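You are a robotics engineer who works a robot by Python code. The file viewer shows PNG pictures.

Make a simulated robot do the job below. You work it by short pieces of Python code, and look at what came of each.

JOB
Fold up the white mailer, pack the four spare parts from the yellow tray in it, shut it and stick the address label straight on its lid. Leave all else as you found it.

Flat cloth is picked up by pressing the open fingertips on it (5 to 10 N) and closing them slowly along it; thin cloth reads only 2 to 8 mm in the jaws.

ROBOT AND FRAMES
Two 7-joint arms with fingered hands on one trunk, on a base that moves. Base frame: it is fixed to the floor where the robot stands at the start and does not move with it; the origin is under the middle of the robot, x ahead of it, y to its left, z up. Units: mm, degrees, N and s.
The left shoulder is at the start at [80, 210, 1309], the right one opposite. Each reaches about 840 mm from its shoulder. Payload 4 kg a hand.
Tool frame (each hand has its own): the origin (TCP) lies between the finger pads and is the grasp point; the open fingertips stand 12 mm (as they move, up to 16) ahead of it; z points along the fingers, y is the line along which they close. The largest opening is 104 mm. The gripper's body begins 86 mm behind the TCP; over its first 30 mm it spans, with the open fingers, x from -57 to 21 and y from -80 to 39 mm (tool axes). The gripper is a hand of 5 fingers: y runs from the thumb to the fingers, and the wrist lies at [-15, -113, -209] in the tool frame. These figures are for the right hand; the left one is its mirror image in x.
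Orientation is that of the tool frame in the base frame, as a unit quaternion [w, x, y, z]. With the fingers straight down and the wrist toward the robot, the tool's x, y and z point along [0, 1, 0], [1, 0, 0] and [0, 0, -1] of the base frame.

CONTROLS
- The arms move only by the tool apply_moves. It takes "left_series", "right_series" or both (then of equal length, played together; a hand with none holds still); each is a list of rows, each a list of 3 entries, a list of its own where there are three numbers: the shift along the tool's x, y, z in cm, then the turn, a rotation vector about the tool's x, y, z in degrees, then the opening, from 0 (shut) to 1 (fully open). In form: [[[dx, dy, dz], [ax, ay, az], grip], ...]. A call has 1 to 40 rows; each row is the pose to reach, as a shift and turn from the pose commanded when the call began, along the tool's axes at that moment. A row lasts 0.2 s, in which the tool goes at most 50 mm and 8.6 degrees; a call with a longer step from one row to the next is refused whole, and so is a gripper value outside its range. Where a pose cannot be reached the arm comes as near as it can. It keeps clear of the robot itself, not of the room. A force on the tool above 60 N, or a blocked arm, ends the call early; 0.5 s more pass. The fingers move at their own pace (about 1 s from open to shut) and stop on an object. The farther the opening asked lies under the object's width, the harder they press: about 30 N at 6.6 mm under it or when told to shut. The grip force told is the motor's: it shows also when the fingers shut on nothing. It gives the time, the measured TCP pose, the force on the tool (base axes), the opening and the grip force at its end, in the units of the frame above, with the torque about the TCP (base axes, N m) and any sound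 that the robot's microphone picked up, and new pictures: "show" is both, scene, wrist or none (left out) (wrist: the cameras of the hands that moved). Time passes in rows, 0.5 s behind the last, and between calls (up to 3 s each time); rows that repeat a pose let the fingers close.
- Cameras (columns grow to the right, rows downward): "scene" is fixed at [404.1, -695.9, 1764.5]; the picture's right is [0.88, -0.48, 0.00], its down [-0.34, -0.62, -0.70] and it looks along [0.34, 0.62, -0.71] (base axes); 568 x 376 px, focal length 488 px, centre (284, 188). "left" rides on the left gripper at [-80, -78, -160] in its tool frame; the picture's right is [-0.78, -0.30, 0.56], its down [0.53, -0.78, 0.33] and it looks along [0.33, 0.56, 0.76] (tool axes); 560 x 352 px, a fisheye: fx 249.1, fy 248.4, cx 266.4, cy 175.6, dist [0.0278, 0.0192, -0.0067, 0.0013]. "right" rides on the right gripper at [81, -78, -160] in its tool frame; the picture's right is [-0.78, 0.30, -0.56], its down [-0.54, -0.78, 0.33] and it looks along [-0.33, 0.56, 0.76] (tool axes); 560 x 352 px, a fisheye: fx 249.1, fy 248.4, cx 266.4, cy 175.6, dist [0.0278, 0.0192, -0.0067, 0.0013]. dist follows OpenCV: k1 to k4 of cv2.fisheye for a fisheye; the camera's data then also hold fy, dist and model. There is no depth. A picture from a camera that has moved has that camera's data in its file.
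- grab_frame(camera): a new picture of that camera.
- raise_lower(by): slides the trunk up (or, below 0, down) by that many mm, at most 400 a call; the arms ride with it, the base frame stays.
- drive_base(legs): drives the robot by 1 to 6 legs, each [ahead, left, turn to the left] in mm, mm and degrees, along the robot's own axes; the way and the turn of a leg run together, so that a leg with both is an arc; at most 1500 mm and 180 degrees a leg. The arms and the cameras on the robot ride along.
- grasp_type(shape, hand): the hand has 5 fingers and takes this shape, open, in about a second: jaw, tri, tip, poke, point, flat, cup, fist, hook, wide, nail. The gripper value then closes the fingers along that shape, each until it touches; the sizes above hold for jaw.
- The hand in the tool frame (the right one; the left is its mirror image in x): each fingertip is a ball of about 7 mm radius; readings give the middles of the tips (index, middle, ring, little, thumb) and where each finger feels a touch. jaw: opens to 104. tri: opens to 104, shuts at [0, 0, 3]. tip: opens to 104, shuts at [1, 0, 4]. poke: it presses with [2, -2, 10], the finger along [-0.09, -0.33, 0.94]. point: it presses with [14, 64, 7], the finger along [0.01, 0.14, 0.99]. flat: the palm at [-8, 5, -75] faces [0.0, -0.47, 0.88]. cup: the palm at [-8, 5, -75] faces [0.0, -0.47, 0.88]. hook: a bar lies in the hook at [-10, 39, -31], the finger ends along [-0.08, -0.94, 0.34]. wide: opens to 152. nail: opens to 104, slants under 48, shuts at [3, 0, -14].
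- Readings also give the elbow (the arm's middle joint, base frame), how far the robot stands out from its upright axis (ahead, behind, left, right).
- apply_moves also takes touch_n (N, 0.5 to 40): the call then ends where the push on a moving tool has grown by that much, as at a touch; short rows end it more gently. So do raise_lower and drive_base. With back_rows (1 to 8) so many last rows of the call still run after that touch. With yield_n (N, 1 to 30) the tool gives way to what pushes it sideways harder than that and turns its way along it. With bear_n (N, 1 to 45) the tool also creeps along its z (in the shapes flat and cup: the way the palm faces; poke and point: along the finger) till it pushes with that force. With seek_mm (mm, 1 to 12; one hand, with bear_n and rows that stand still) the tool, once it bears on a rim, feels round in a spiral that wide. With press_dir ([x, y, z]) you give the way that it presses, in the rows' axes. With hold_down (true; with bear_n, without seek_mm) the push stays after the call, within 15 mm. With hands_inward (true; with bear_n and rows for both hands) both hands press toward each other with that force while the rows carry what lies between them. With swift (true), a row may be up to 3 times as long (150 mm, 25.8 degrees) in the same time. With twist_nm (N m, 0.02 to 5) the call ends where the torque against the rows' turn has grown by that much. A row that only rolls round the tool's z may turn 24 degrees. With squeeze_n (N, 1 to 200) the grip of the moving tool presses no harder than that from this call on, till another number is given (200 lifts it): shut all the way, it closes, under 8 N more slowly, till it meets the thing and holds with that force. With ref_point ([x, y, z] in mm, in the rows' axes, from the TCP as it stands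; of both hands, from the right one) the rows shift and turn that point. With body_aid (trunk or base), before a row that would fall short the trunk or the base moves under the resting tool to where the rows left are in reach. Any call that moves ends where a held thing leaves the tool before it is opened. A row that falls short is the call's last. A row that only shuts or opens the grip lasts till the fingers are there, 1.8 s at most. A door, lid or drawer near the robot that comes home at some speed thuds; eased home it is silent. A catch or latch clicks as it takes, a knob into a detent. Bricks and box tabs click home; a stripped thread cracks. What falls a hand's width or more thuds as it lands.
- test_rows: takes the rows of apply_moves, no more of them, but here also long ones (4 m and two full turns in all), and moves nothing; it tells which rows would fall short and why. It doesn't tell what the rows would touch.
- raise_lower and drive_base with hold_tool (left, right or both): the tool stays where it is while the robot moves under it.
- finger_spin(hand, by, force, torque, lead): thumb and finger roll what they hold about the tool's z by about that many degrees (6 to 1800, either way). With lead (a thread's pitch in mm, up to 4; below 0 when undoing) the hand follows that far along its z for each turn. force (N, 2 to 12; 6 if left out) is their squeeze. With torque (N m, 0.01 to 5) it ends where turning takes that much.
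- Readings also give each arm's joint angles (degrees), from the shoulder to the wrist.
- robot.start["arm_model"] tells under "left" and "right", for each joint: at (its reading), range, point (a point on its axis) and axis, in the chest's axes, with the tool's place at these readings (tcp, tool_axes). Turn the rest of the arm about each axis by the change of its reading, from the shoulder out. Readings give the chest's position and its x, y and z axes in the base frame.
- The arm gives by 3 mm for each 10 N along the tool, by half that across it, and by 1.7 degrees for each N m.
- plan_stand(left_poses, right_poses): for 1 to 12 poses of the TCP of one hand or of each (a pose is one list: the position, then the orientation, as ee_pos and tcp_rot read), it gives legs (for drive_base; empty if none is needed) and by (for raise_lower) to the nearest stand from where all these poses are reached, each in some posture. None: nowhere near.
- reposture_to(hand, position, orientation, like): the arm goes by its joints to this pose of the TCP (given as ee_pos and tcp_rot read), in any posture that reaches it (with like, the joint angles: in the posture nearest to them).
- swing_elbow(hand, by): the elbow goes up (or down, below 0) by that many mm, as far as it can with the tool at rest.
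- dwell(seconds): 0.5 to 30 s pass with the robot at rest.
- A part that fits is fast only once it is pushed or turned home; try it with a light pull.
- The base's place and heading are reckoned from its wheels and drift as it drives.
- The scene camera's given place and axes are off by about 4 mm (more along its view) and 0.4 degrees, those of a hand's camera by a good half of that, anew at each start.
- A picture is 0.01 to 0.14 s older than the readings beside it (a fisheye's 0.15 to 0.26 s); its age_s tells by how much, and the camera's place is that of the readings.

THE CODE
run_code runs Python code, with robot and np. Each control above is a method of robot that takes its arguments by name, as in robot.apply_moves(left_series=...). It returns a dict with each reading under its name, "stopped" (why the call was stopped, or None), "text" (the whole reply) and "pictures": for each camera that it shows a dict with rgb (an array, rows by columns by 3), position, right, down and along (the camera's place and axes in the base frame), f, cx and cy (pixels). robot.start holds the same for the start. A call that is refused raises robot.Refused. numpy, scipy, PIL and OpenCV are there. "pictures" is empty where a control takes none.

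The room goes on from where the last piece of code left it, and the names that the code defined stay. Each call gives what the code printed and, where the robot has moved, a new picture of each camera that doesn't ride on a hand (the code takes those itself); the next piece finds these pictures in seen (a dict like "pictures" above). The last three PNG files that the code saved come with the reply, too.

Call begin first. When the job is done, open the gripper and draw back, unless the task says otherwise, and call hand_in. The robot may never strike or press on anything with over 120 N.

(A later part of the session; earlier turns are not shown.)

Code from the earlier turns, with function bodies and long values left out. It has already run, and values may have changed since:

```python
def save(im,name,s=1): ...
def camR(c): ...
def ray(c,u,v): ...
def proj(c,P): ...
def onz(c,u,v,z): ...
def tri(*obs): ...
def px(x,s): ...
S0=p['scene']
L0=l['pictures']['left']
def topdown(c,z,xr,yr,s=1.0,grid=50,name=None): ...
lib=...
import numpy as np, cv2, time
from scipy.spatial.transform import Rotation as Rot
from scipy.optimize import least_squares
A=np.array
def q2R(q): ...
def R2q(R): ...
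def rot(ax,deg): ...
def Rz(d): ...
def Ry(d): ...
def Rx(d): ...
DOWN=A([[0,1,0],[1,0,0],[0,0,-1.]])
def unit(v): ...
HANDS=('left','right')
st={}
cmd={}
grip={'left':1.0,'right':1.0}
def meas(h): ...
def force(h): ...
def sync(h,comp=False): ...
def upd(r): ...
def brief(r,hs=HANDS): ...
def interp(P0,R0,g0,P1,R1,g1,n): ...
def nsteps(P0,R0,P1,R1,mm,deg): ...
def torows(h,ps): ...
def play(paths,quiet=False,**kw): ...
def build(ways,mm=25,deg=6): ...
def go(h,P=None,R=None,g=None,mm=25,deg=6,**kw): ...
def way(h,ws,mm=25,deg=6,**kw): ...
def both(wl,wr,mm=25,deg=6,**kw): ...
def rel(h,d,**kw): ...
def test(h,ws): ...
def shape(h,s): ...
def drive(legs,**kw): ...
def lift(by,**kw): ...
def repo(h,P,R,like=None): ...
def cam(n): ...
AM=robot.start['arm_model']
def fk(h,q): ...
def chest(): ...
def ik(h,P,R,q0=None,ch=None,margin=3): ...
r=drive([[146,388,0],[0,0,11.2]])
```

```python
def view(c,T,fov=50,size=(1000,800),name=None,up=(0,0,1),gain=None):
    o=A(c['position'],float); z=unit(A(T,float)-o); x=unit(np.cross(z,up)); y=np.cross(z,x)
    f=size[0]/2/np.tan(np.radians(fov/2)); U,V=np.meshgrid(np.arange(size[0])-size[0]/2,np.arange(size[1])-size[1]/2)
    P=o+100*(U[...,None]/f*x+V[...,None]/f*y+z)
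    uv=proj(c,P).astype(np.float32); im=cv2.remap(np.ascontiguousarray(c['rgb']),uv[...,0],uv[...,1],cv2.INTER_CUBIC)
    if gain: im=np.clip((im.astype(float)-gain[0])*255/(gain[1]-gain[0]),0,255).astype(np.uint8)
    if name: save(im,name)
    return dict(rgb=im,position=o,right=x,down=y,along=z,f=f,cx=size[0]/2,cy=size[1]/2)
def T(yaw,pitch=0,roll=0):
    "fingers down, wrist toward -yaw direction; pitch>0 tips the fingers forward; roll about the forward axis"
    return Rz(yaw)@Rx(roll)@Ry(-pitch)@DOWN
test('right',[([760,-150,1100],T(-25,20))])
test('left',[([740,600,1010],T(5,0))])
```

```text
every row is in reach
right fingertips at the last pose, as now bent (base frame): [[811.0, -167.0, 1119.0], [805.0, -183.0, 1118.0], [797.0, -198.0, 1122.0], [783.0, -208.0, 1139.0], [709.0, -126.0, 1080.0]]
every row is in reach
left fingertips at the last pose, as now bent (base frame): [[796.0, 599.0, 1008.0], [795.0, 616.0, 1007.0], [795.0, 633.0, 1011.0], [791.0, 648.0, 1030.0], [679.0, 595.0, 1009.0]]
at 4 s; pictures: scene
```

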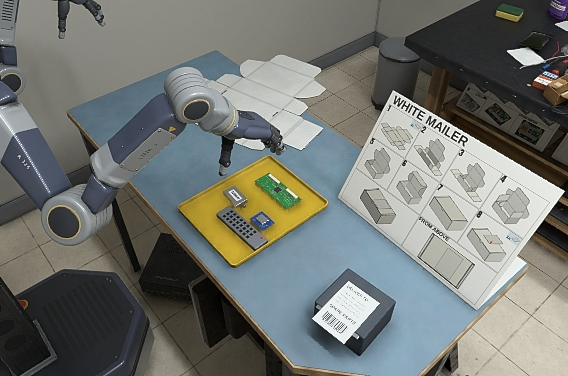

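```python
both([([760,600,1000],T(5,0))],[([780,-210,1050],T(-35,15))])
L1=cam('left');R1=cam('right')
view(R1,[1050,-200,990],75,(1300,1000),'b.png')
save(L1['rgb'],'l.png',2)
topdown(L1,852,(680,1280),(180,780),2.0,name='td2.png');
```

```text
t=6.5 stop=None | L P[760.6, 596.8, 1000.5] F[0.8, -0.2, 0.4] op103.5 gf0.0 | R P[778.9, -210.2, 1049.9] F[0.9, -0.7, 0.0] op103.8 gf0.1
    left joints allow a turn about the tool's z of: [80.0, -90.0]
    right joints allow a turn about the tool's z of: [90.0, -70.0]
at 6 s; pictures: scene, b.png, l.png, td2.png
```

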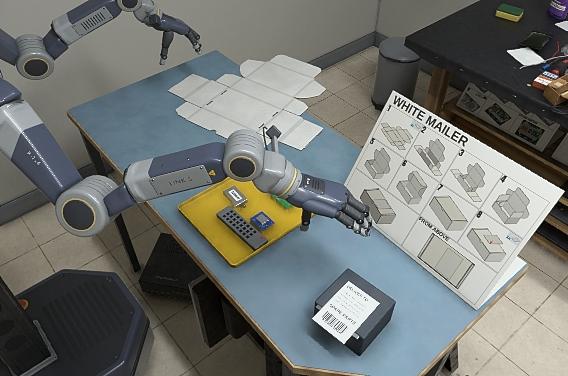

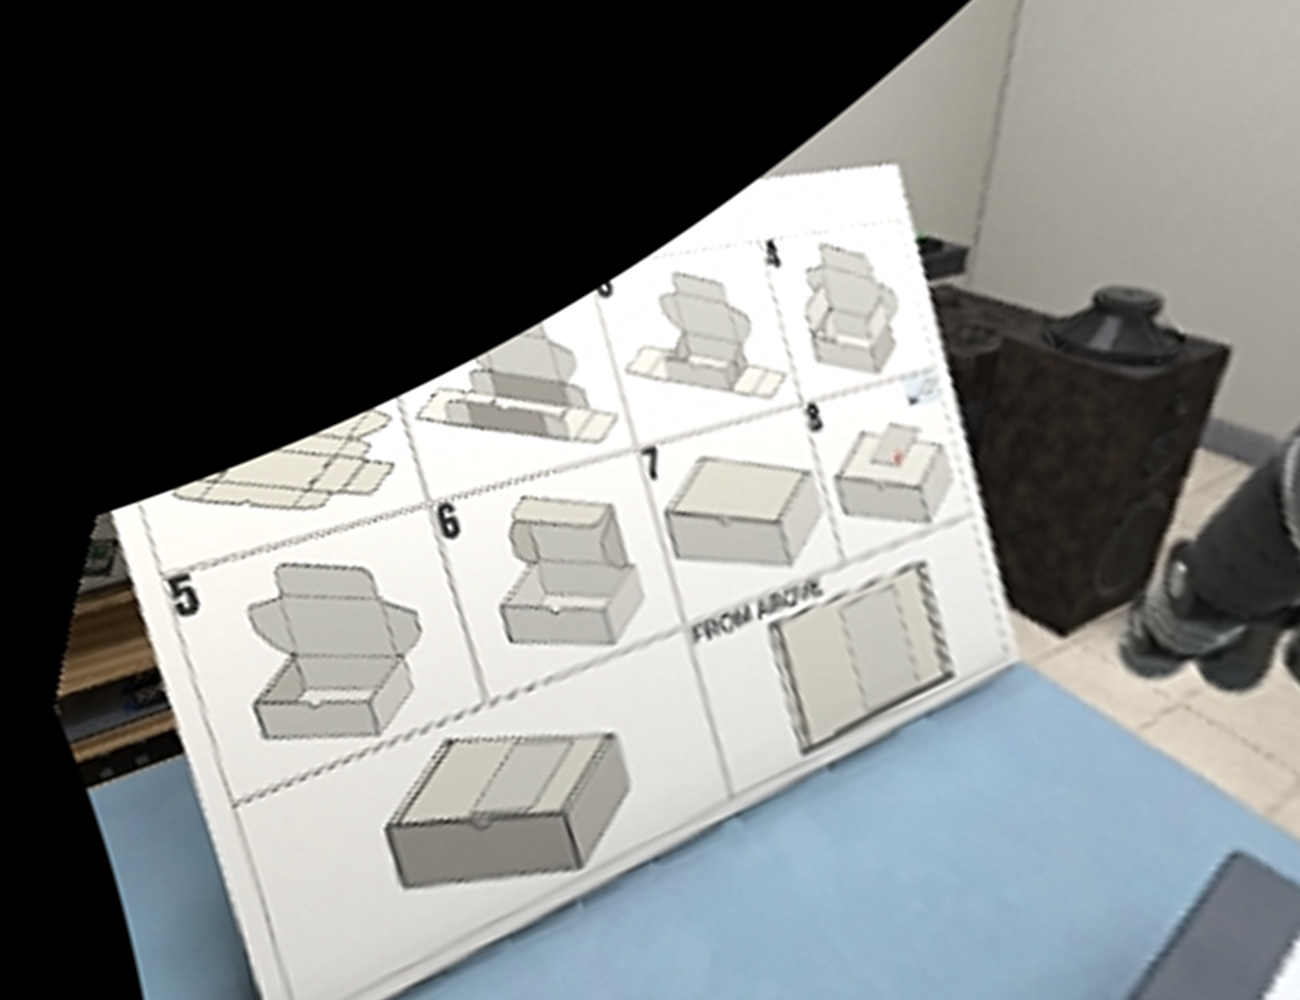

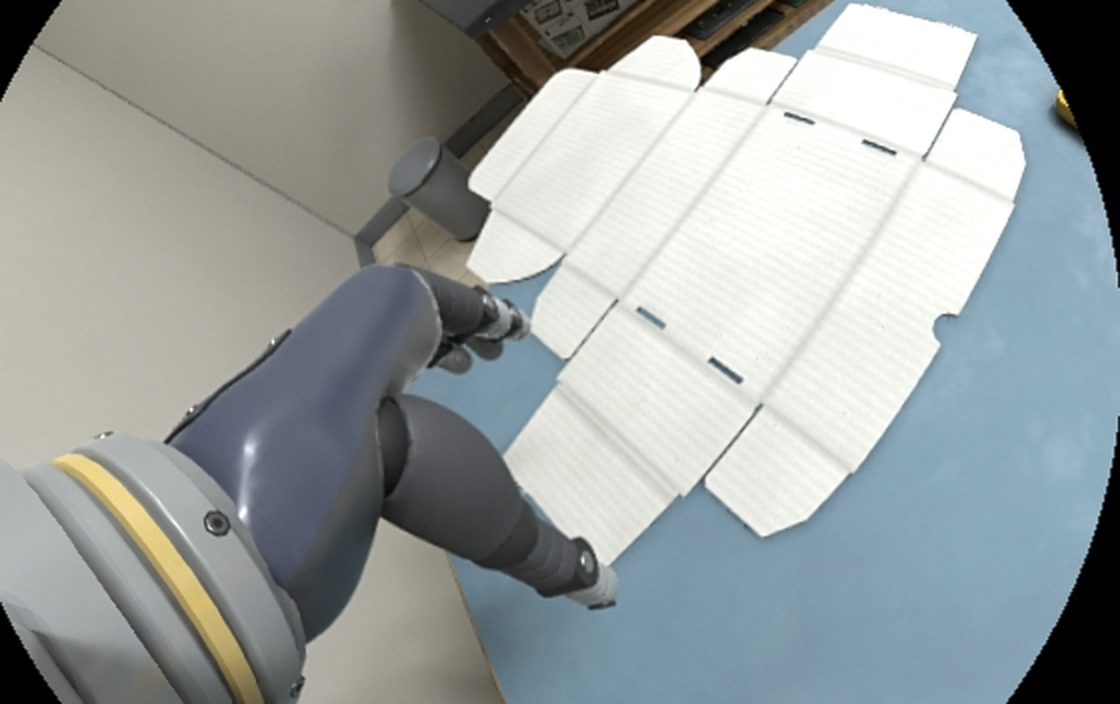

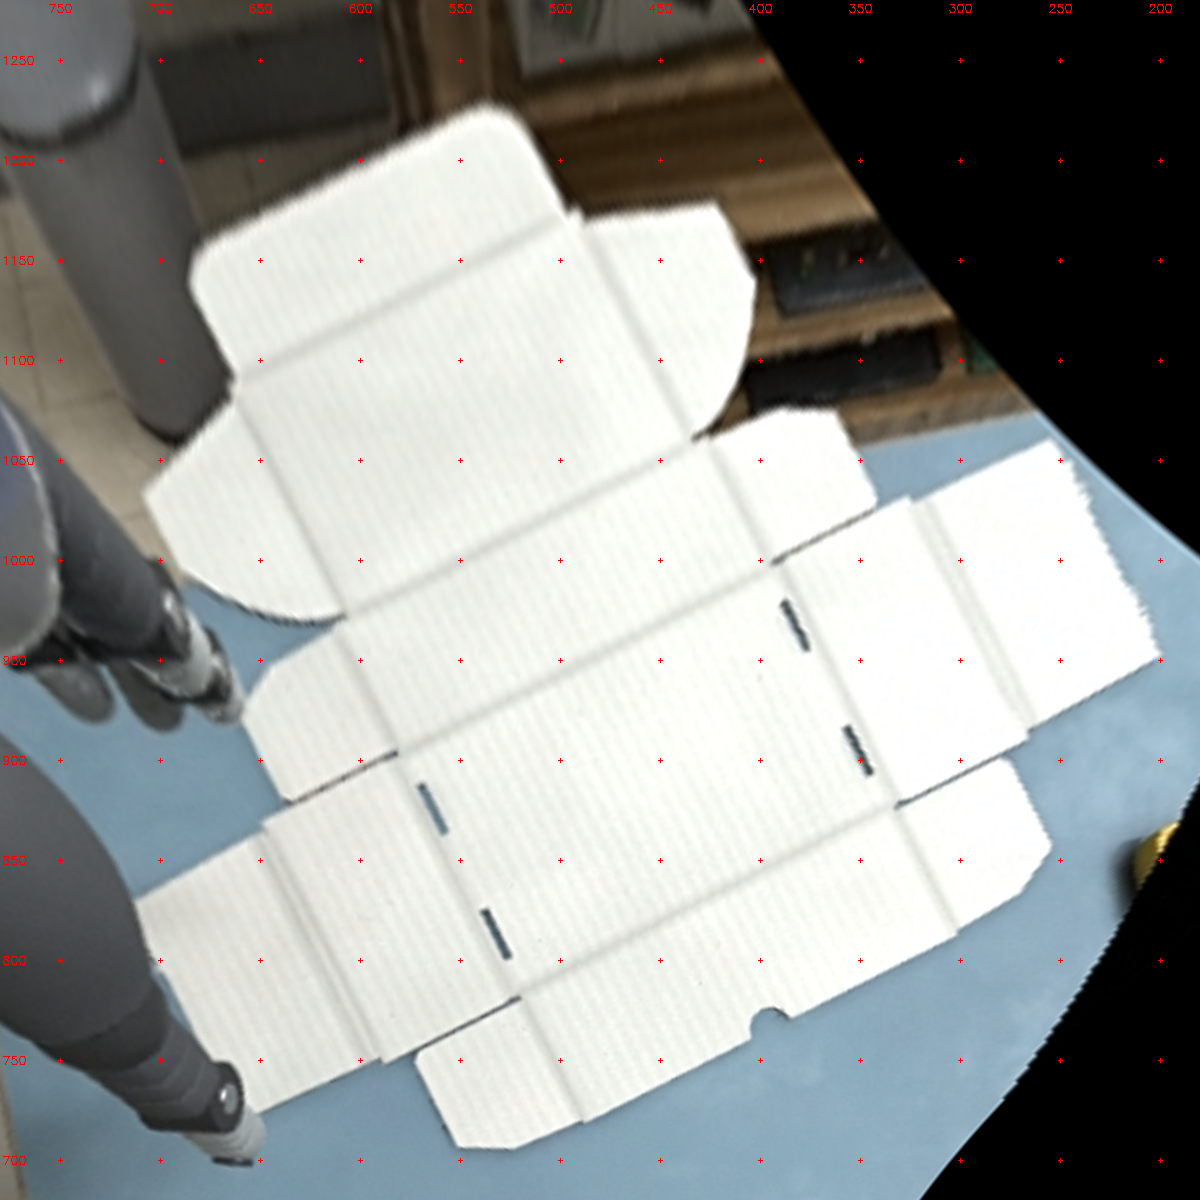

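```python
R1a=R1
go('right',[800,-200,1060],T(-15,25))
R2=cam('right')
view(R2,[1050,-150,1020],75,(1300,1000),'b.png')
# board plane from scene and right camera
save(R2['rgb'],'r.png',2)
```

```text
t=8.3 stop=None | R P[796.6, -199.7, 1059.9] F[-0.5, 0.4, -1.0] op103.8 gf0.1
    right joints allow a turn about the tool's z of: [120.0, -50.0]
at 8 s; pictures: scene, b.png, r.png
```

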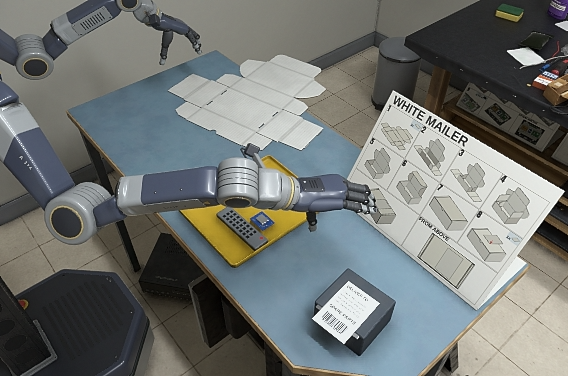

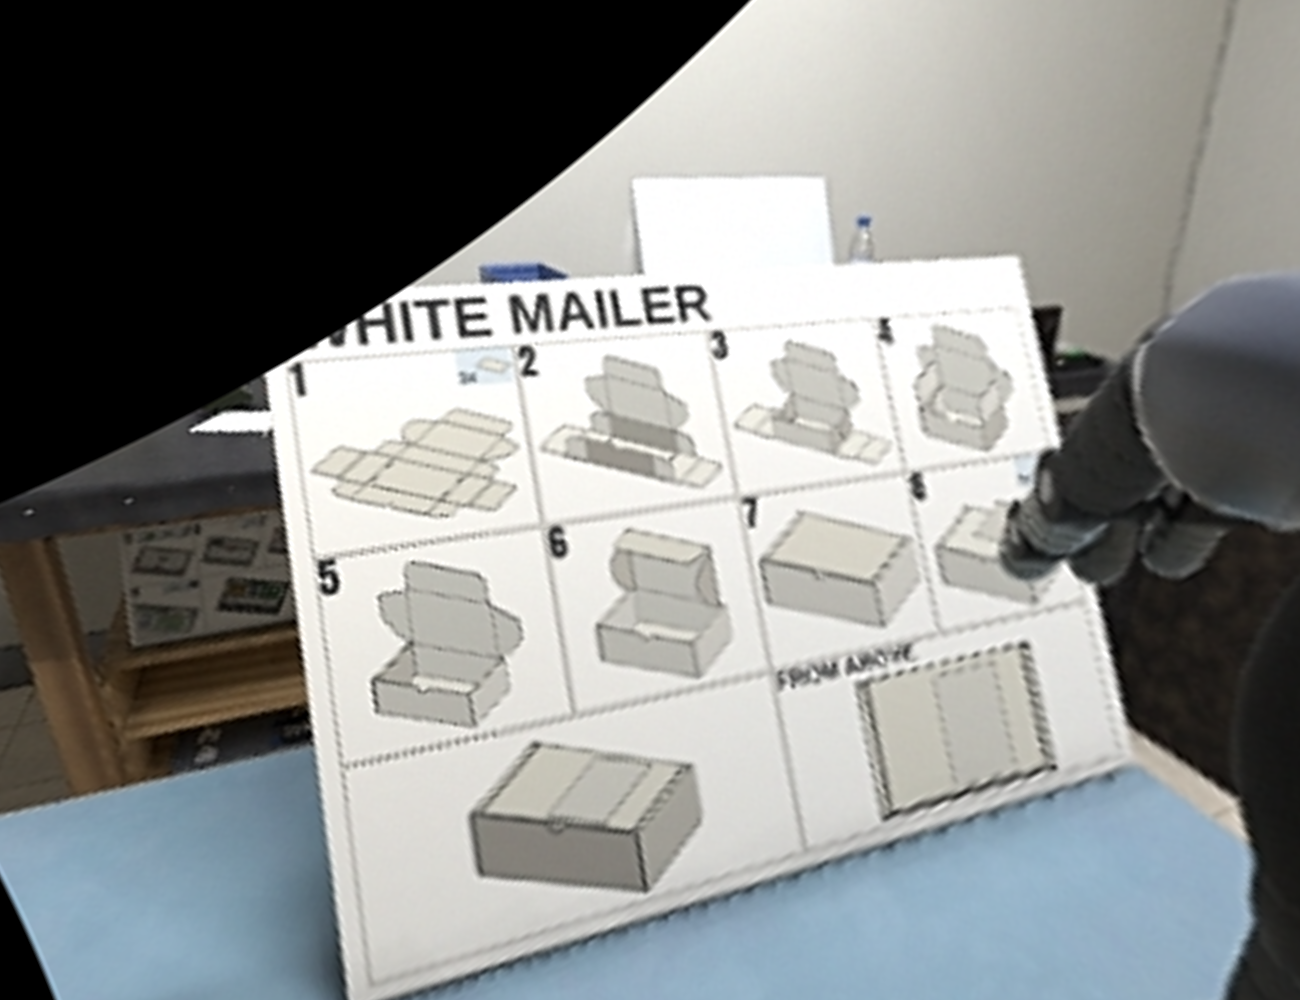

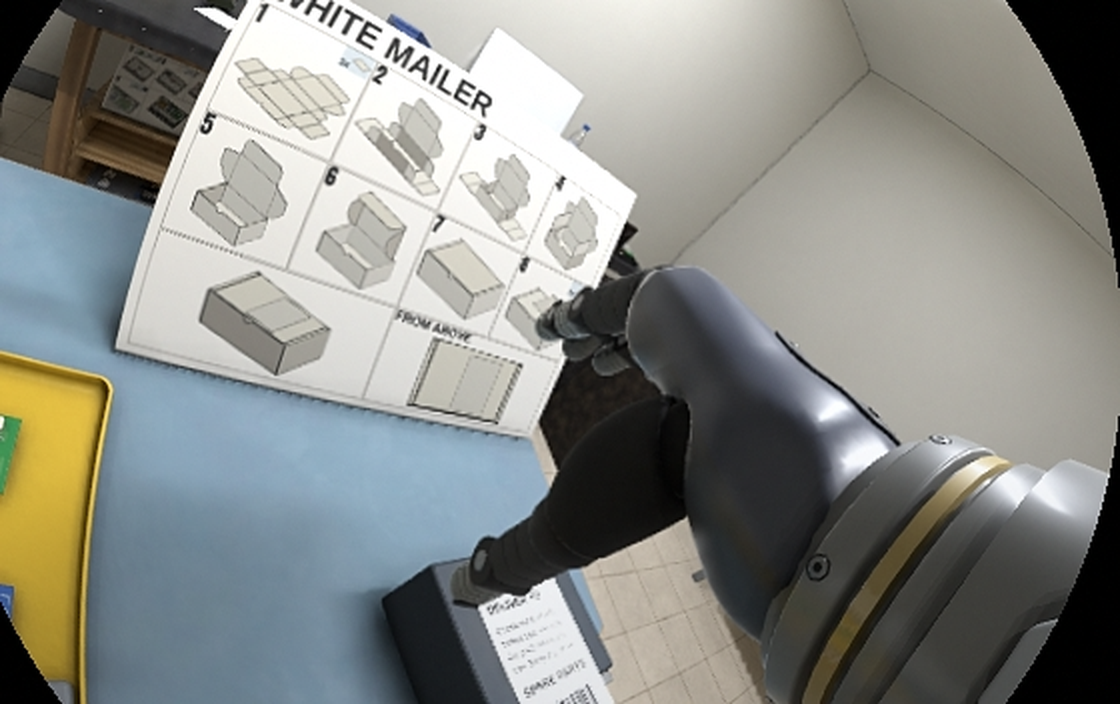

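```python
way('right',[([700,-50,1080],T(0,10)),([740,330,980],T(12,0))])
go('left',[700,640,960],T(-25,15))
ims=[]
for s in ['jaw','poke','point','nail','hook','flat']:
    shape('right',s); c=cam('left')
    v=view(c,[715,320,1030],50,(500,500)); im=v['rgb'].copy(); cv2.putText(im,s,(10,25),0,0.8,(255,0,0),2); ims.append(im)
save(np.vstack([np.hstack(ims[:3]),np.hstack(ims[3:])]),'shapes.png')
save(c['rgb'],'l.png',2)
```

```text
t=13.6 stop=None | R P[736.5, 329.2, 981.3] F[0.4, 0.8, -0.5] op103.8 gf0.0
    right joints allow a turn about the tool's z of: [80.0, -140.0]
t=15.8 stop=None | L P[697.3, 638.9, 960.4] F[-0.3, 0.4, 0.0] op103.5 gf0.0
    left joints allow a turn about the tool's z of: [130.0, -200.0]
right jaw [[6.5, 58.3, 2.7], [-11.1, 58.5, 4.1], [-28.6, 58.9, 0.8], [-43.8, 57.2, -19.3], [0.2, -59.1, 2.3]] None
right poke [[1.6, 3.1, 4.5], [-9.2, -3.0, -42.1], [-24.8, -6.7, -49.3], [-37.8, -9.6, -56.4], [11.8, -0.4, -37.1]] None
right point [[12.4, 61.2, 2.8], [-10.4, -7.2, -56.5], [-25.2, -9.9, -60.3], [-37.1, -10.1, -63.4], [17.5, 33.5, -27.0]] None
right nail [[0.7, 57.2, 2.8], [-8.8, -4.4, -48.5], [-25.3, -8.2, -57.9], [-35.9, -8.2, -63.1], [0.7, -56.0, 1.4]] None
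right hook [[8.2, 34.9, -14.5], [-9.9, 38.8, -8.6], [-28.7, 32.5, -14.4], [-47.9, 23.7, -28.8], [48.9, 49.0, -42.0]] None
right flat [[10.5, 92.9, -21.1], [-10.7, 102.8, -15.6], [-32.2, 94.6, -20.3], [-54.1, 72.0, -32.1], [40.4, 56.1, -46.6]] None
at 23 s; pictures: scene, shapes.png, l.png
```

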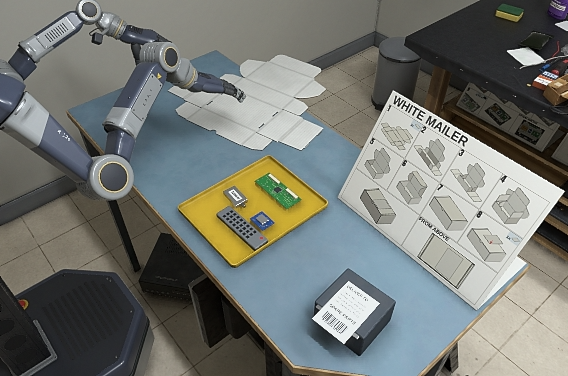

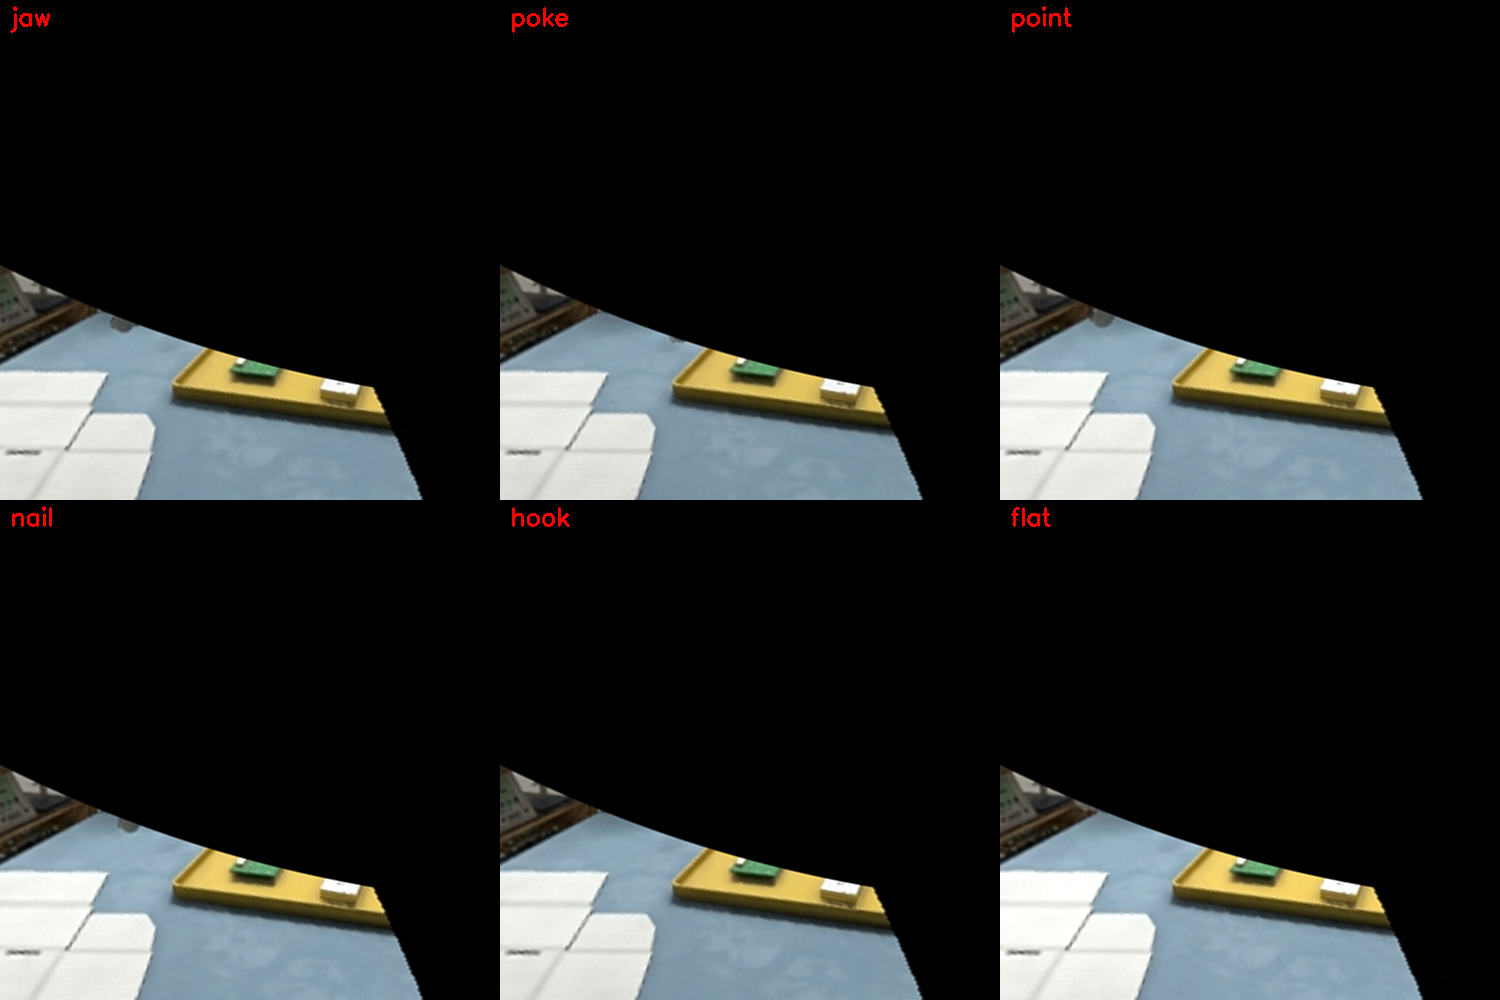

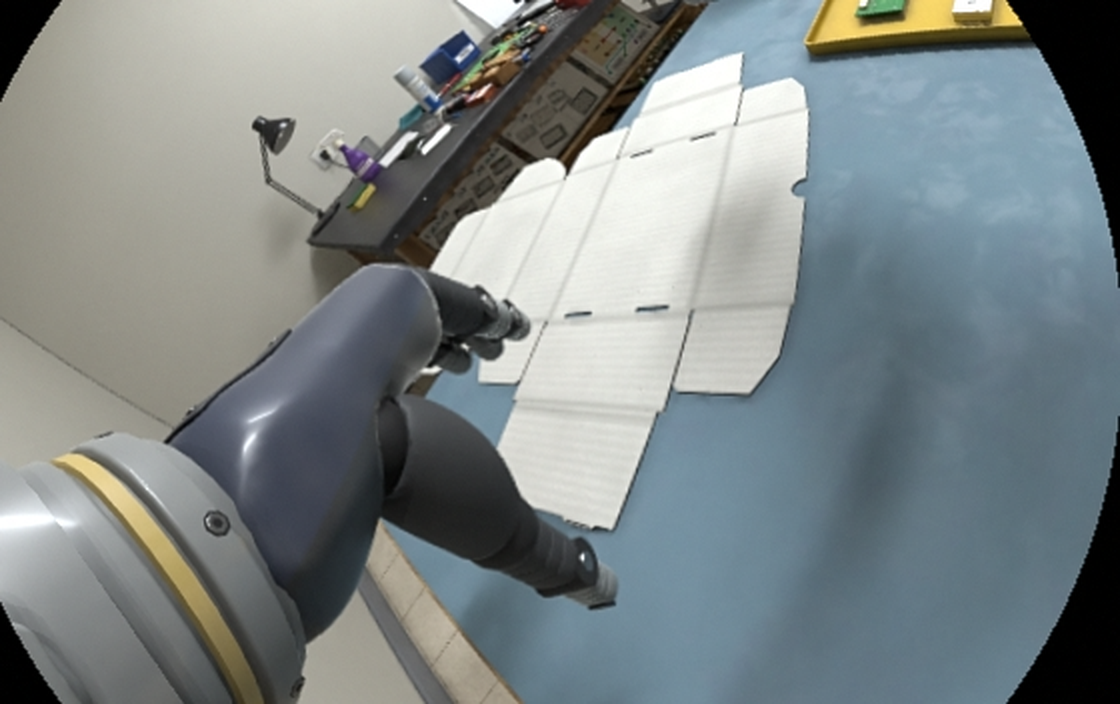

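```python
for h in HANDS: sync(h)
both([([740,560,1000],T(-45,25))],[([790,320,920],T(12,0))])
ims=[]
for s,g in [('jaw',1),('jaw',0.1),('poke',1),('point',1),('nail',0.3),('hook',1)]:
    shape('right',s)
    if g<1: play({'right':[(cmd['right'][0],cmd['right'][1],g)]*2},quiet=True); print(st['right_fingertips'])
    c=cam('left')
    v=view(c,[765,315,975],45,(500,500)); im=v['rgb'].copy(); cv2.putText(im,s,(10,25),0,0.8,(255,0,0),2); ims.append(im)
save(np.vstack([np.hstack(ims[:3]),np.hstack(ims[3:])]),'shapes.png')
save(c['rgb'],'l.png',2)
```

```text
t=25.4 stop=None | L P[741.9, 558.0, 997.1] F[-0.5, -0.5, -0.8] op103.5 gf0.2 | R P[790.6, 320.5, 920.8] F[-0.3, -0.1, 0.7] op0.0 gf0.0
    left joints allow a turn about the tool's z of: [80.0, -200.0]
    right joints allow a turn about the tool's z of: [100.0, -90.0]
right jaw [[6.0, 60.3, 2.5], [-10.7, 61.6, 4.1], [-28.0, 63.8, -1.3], [-45.9, 60.8, -22.0], [6.7, -53.4, 3.1]] None
right jaw [[6.5, 58.2, 3.5], [-11.0, 59.0, 4.6], [-28.1, 59.7, 0.1], [-42.5, 56.1, -20.0], [0.5, -59.7, 2.1]] None
[[6.4, 12.4, 4.1], [-11.4, 11.9, 3.9], [-27.9, 12.9, -0.9], [-42.6, 14.5, -11.8], [0.2, -12.8, 3.4]]
right poke [[1.5, 6.4, 5.5], [-8.7, -3.5, -42.1], [-24.8, -7.0, -52.4], [-38.9, -9.3, -56.2], [11.1, 2.2, -39.3]] None
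right point [[13.3, 64.4, -1.0], [-9.6, -9.1, -51.8], [-24.7, -10.4, -60.6], [-37.6, -10.6, -62.3], [18.0, 33.2, -25.7]] None
right nail [[-0.2, 59.0, 1.5], [-8.4, -3.8, -48.1], [-23.6, -7.5, -55.8], [-36.0, -8.5, -61.8], [2.3, -55.7, 1.3]] None
[[2.5, 21.9, -12.5], [-8.4, -3.8, -48.1], [-25.5, -7.0, -56.8], [-35.7, -7.9, -62.3], [2.6, -23.3, -14.6]]
right hook [[7.6, 34.6, -17.7], [-11.0, 38.8, -8.7], [-28.0, 33.4, -13.2], [-48.1, 24.9, -28.7], [47.5, 48.6, -40.3]] None
at 37 s; pictures: scene, shapes.png, l.png
```

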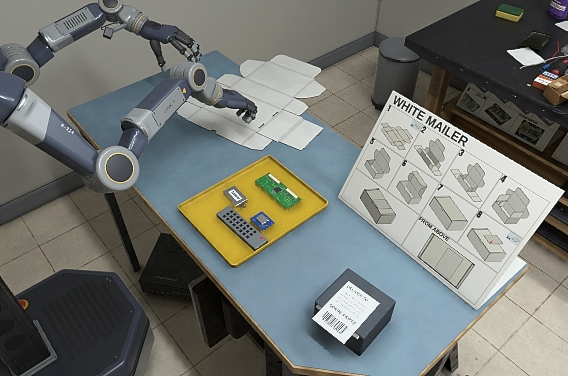

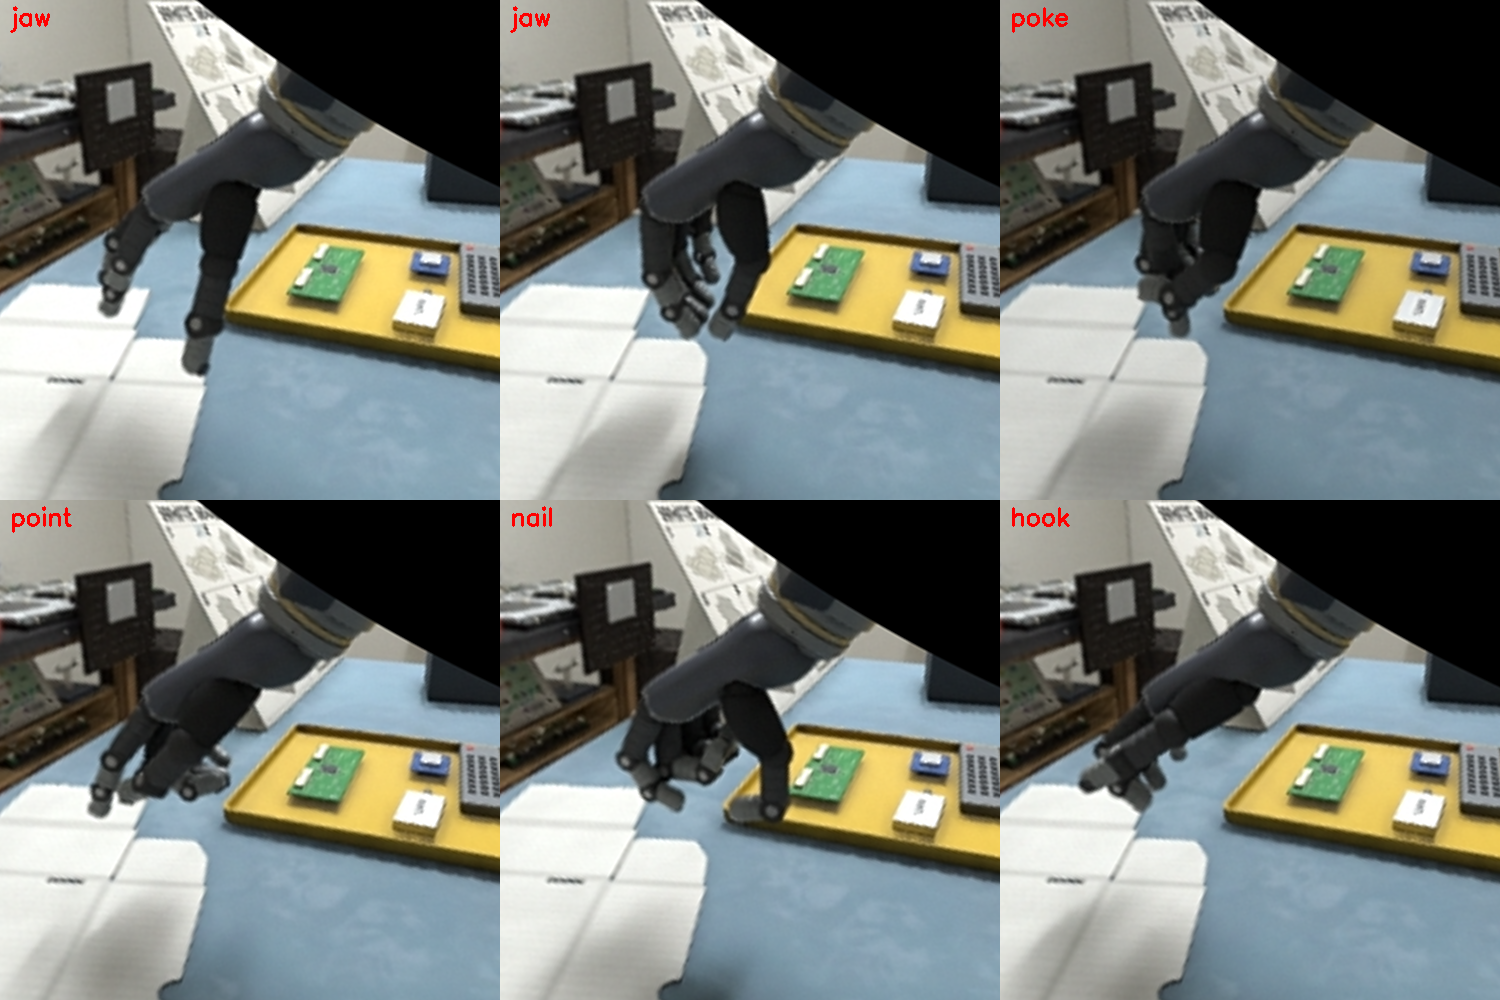

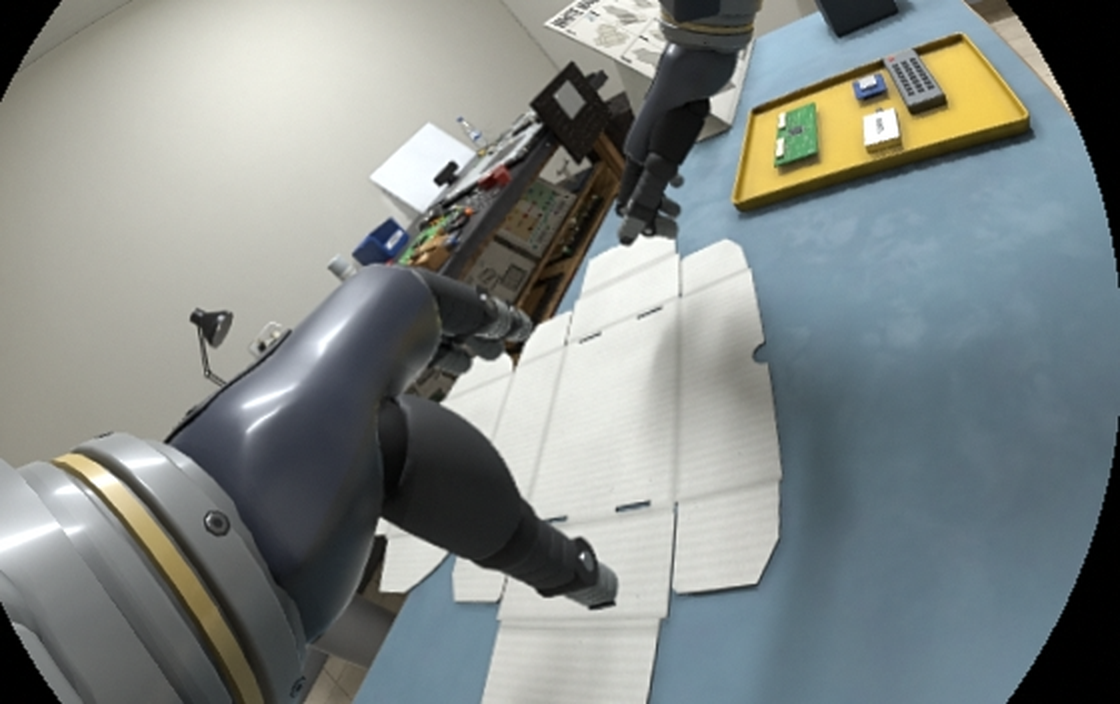

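```python
def tips(h):
    P,R=meas(h); return P+A(st[h+'_fingertips'])@R.T
def hold(h,n=2,g=None,**kw):
    return play({h:[(cmd[h][0],cmd[h][1],grip[h] if g is None else g)]*n},**kw)
shape('right','poke'); sync('right')
go('right',[740,350,885],T(12,0)); sync('right')
r=rel('right',[0,0,-40],mm=2,touch_n=2.0); print(r['text']); print(tips('right')[0])
rel('right',[0,0,25],quiet=True)
go('right',[850,420,885]); sync('right')
r=rel('right',[0,0,-40],mm=2,touch_n=2.0); print(tips('right')[0])
```

```text
right poke [[2.0, 5.6, 4.4], [-9.7, -3.3, -44.7], [-25.3, -7.4, -50.6], [-36.6, -8.9, -55.4], [11.0, 1.9, -39.2]] None
t=39.6 stop=None | R P[740.9, 349.1, 885.8] F[0.4, 1.0, 0.3] op0.0 gf0.0
    right joints allow a turn about the tool's z of: [110.0, -110.0]
t=42.8 stop=stopped in row 13 (right hand): the force on the tool changed by as much as was asked; the commanded pose now lies on the row's line, as far along as the tool got | R P[740.8, 350.8, 860.5] F[-0.9, 0.3, 0.0] op0.0 gf0.1
    right joints allow a turn about the tool's z of: [110.0, -100.0]
    stopped in row 13 (right hand): the force on the tool changed by as much as was asked; the commanded pose now lies on the row's line, as far along as the tool got
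t: 42.8
left_ee_pos: [742.0, 558.2, 997.1]
left_tcp_rot: [0.199, 0.902, 0.376, 0.081]
left_contact_force: [-0.7, -0.2, -0.2]
left_ft_torque: [-0.02, 0.0, 0.0]
left_opening: 103.5
left_gripper_force: 0.0
left_shape: jaw
left_fingertips: [[-6.1, 57.6, 3.2], [10.7, 59.4, 3.5], [27.5, 60.1, 0.6], [43.4, 57.2, -19.3], [0.5, -59.0, 1.6]]
left_joint angles: [8.9, 36.6, -13.8, 66.8, 59.1, -65.1, -58.7]
left_elbow: [328.9, 666.9, 1058.3]
right_ee_pos: [740.8, 350.8, 860.5]
right_tcp_rot: [0.0, 0.629, 0.778, 0.0]
right_contact_force: [-0.9, 0.3, 0.0]
right_ft_torque: [0.03, 0.0, 0.03]
right_opening: 0.0
right_gripper_force: 0.1
right_shape: poke
right_fingertips: [[2.4, 0.0, 3.3], [-9.7, -3.0, -47.5], [-24.9, -7.3, -54.7], [-37.1, -8.3, -62.0], [6.0, -3.4, -40.9]]
right_joint angles: [32.3, 31.2, -60.3, 74.5, 9.6, -57.7, 29.3]
right_elbow: [395.5, 126.0, 1049.2]
right joints allow a turn about the tool's z of: [110.0, -100.0]
trunk travel left (down, up): [-685.0, 155.0]
robot x, y, heading: [141.6, 384.2, 12.1]
stands out: [694.0, 270.0, 291.0, 376.0]
chest position: [145.3, 383.3, 1309.9]
chest axes: [[0.9786, 0.2057, -0.0029], [-0.2057, 0.9786, 0.0001], [0.0029, 0.0005, 1.0]]
stopped in row 13 (right hand): the force on the tool changed by as much as was asked; the commanded pose now lies on the row's line, as far along as the tool got
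[740.3 353.1 857.2]
t=45.2 stop=None | R P[849.4, 421.8, 884.8] F[-0.4, 0.3, -0.9] op0.0 gf0.1
    right joints allow a turn about the tool's z of: [40.0, -50.0]
t=48.4 stop=stopped in row 13 (right hand): the force on the tool changed by as much as was asked; the commanded pose now lies on the row's line, as far along as the tool got | R P[850.4, 420.1, 864.8] F[-0.6, 0.4, 1.7] op0.0 gf0.1
    right_touch: [[5.9, 2.9, 11.4], None, None, None, None]
    right joints allow a turn about the tool's z of: [40.0, -40.0]
    stopped in row 13 (right hand): the force on the tool changed by as much as was asked; the commanded pose now lies on the row's line, as far along as the tool got
[848.9 423.3 861.8]
at 48 s; pictures: scene
```

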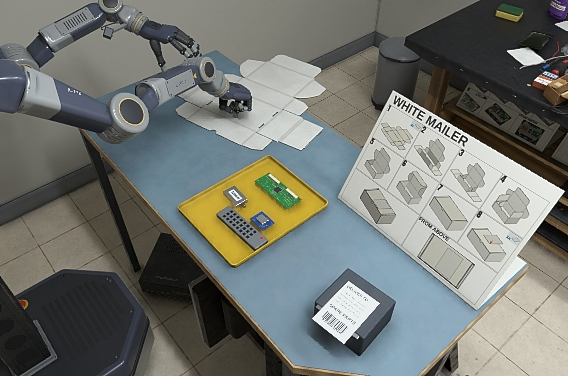

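```python
def touchpts(h):
    P,R=meas(h); t=LAST.get(h+'_touch')
    return None if t is None else [None if x is None else (P+R@A(x)).round(1).tolist() for x in t]
_upd=upd; LAST={}
def upd(r):
    LAST.clear(); LAST.update({k:v for k,v in r.items() if k!='pictures'}); return _upd(r)
def brief(r,hs=HANDS):
    s='t=%s %s'%(r.get('t'),'' if not r.get('stopped') else 'STOP:'+r['stopped'][:110])
    for h in hs:
        if h+'_ee_pos' in r:
            s+=' | %s P%s F%s op%s gf%s'%(h[0].upper(),r[h+'_ee_pos'],r[h+'_contact_force'],r[h+'_opening'],r[h+'_gripper_force'])
            if r.get(h+'_touch'): s+=' touch'+str(touchpts(h))
    known=set(robot.start.keys())|{'taken'}
    for k in r:
        if k not in known and 'joints allow' not in k and not k.endswith('_touch') and not k.startswith('stopped'): s+='\n    %s: %s'%(k,r[k])
    print(s)
hold('right',6,bear_n=5); print(tips('right')[0])
rel('right',[0,0,20],quiet=True); go('right',[740,350,875],quiet=True); sync('right')
rel('right',[0,0,-25],mm=2,touch_n=4);print(tips('right')[0])
hold('right',6,bear_n=5); print(tips('right')[0])
rel('right',[0,0,40])
```

```text
t=50.1  | R P[850.2, 420.5, 864.8] F[-0.4, -0.6, 5.4] op0.0 gf0.1 touch[[852.1, 426.1, 854.4], None, None, None, None]
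    left_mean force: [0.07, -0.08, -0.02]
    right_mean force: [0.29, -0.02, 4.47]
[851.  422.8 861.6]
t=55.0 STOP:stopped in row 10 (right hand): the force on the tool changed by as much as was asked; the commanded pose now  | R P[740.0, 349.5, 860.5] F[0.1, -0.8, 0.9] op0.0 gf0.0 touch[[740.7, 355.5, 850.0], None, None, None, None]
[738.4 352.2 857.3]
t=56.7  | R P[739.5, 349.7, 860.7] F[-2.5, 1.7, 7.7] op0.0 gf0.0 touch[[741.5, 354.9, 849.7], None, None, None, None]
    left_mean force: [0.17, -0.19, -0.01]
    right_mean force: [-0.74, 0.9, 4.84]
[740.  351.7 857.6]
t=57.6  | R P[739.3, 350.5, 899.1] F[0.6, 0.4, 0.6] op0.0 gf0.0
at 58 s; pictures: scene
```

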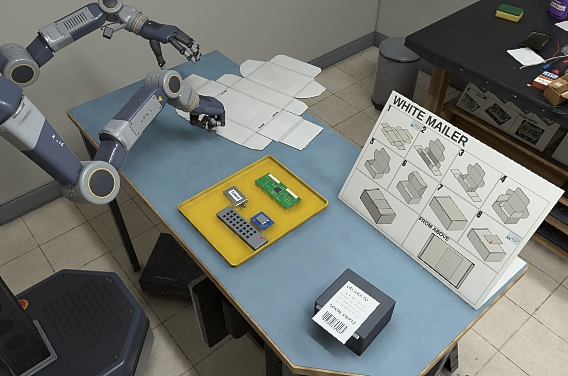

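```python
rel('right',[-20,-60,60],quiet=True)
shape('right','jaw')
lift(-70,hold_tool='both')
class Fr:
    def __init__(s,x,y,th,z=850): s.o=A([x,y,z],float); s.th=th; s.R=Rz(th)
    def __call__(s,u,v,w=0): return s.o+s.R@A([u,v,w],float)
    def inv(s,P): return (A(P,float)-s.o)@s.R
    def T(s,yaw=0,pitch=0,roll=0): return T(s.th+yaw,pitch,roll)
    def d(s,u,v,w=0): return s.R@A([u,v,w],float)
    def __repr__(s): return 'Fr(%.1f,%.1f,%.1f)'%(s.o[0],s.o[1],s.th)
def tdf(c,F,w,ur,vr,s=2.0,grid=50,name=None,gain=None):
    us=np.arange(ur[1],ur[0],-1/s); vs=np.arange(vr[1],vr[0],-1/s)
    U,V=np.meshgrid(us,vs,indexing='ij'); P=F.o+np.stack([U,V,np.full_like(U,w)],-1)@F.R.T
    uv=proj(c,P).astype(np.float32)
    im=cv2.remap(np.ascontiguousarray(c['rgb']),uv[...,0],uv[...,1],cv2.INTER_CUBIC)
    if gain: im=np.clip((im.astype(float)-gain[0])*255/(gain[1]-gain[0]),0,255).astype(np.uint8)
    if grid:
        for x in range(int(np.ceil(ur[0]/grid))*grid,int(ur[1]),grid):
            v=int(round((ur[1]-x)*s)); cv2.putText(im,str(x),(2,v+4),0,0.4,(255,0,0),1)
            for y in range(int(np.ceil(vr[0]/grid))*grid,int(vr[1]),grid):
                u=int(round((vr[1]-y)*s)); cv2.drawMarker(im,(u,v),(255,0,0),cv2.MARKER_CROSS,5,1)
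        for y in range(int(np.ceil(vr[0]/grid))*grid,int(vr[1]),grid):
            u=int(round((vr[1]-y)*s)); cv2.putText(im,str(y),(u-12,12),0,0.4,(255,0,0),1)
    if name: save(im,name)
    return im
B=Fr(889.5,457,27)
tdf(L1,B,853.5-850,(-170,370),(-300,300),2.5,name='td.png',gain=(100,255))
W=Fr(141.6,384.2,12)
L2=cam('left')
tdf(L2,W,0,(250,950),(-450,350),1.5,name='td2.png')
print(W.inv(B.o))
test('right',[(B(-45,0,15),B.T()),(W(700,15,15),W.T()),(W(465,15,15),W.T())]);
```

```text
right jaw [[6.9, 56.5, 4.0], [-10.9, 56.4, 3.5], [-25.7, 52.6, 1.5], [-44.4, 48.5, -14.4], [-0.4, -56.5, 1.5]] None
t=61.4  | L P[741.2, 558.0, 998.4] F[0.2, 0.0, 0.2] op103.5 gf0.1 | R P[718.4, 289.1, 958.3] F[0.4, -0.4, 0.2] op96.7 gf0.1
chest [145.1, 383.4, 1241.9]
[746.7 -84.3   0. ]
right hand would fall short: row 2 (row 2: the arm would meet the other arm; short by 29.0 mm and 4.0 degrees; another posture of the arm reaches the last pose; with body_aid the robot looks for a place from which the rows are in reach)
right fingertips at the last pose, as now bent (base frame): [[647.0, 513.0, 861.0], [653.0, 497.0, 860.0], [657.0, 482.0, 864.0], [658.0, 465.0, 883.0], [534.0, 483.0, 863.0]]
at 64 s; pictures: scene, td.png, td2.png
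```

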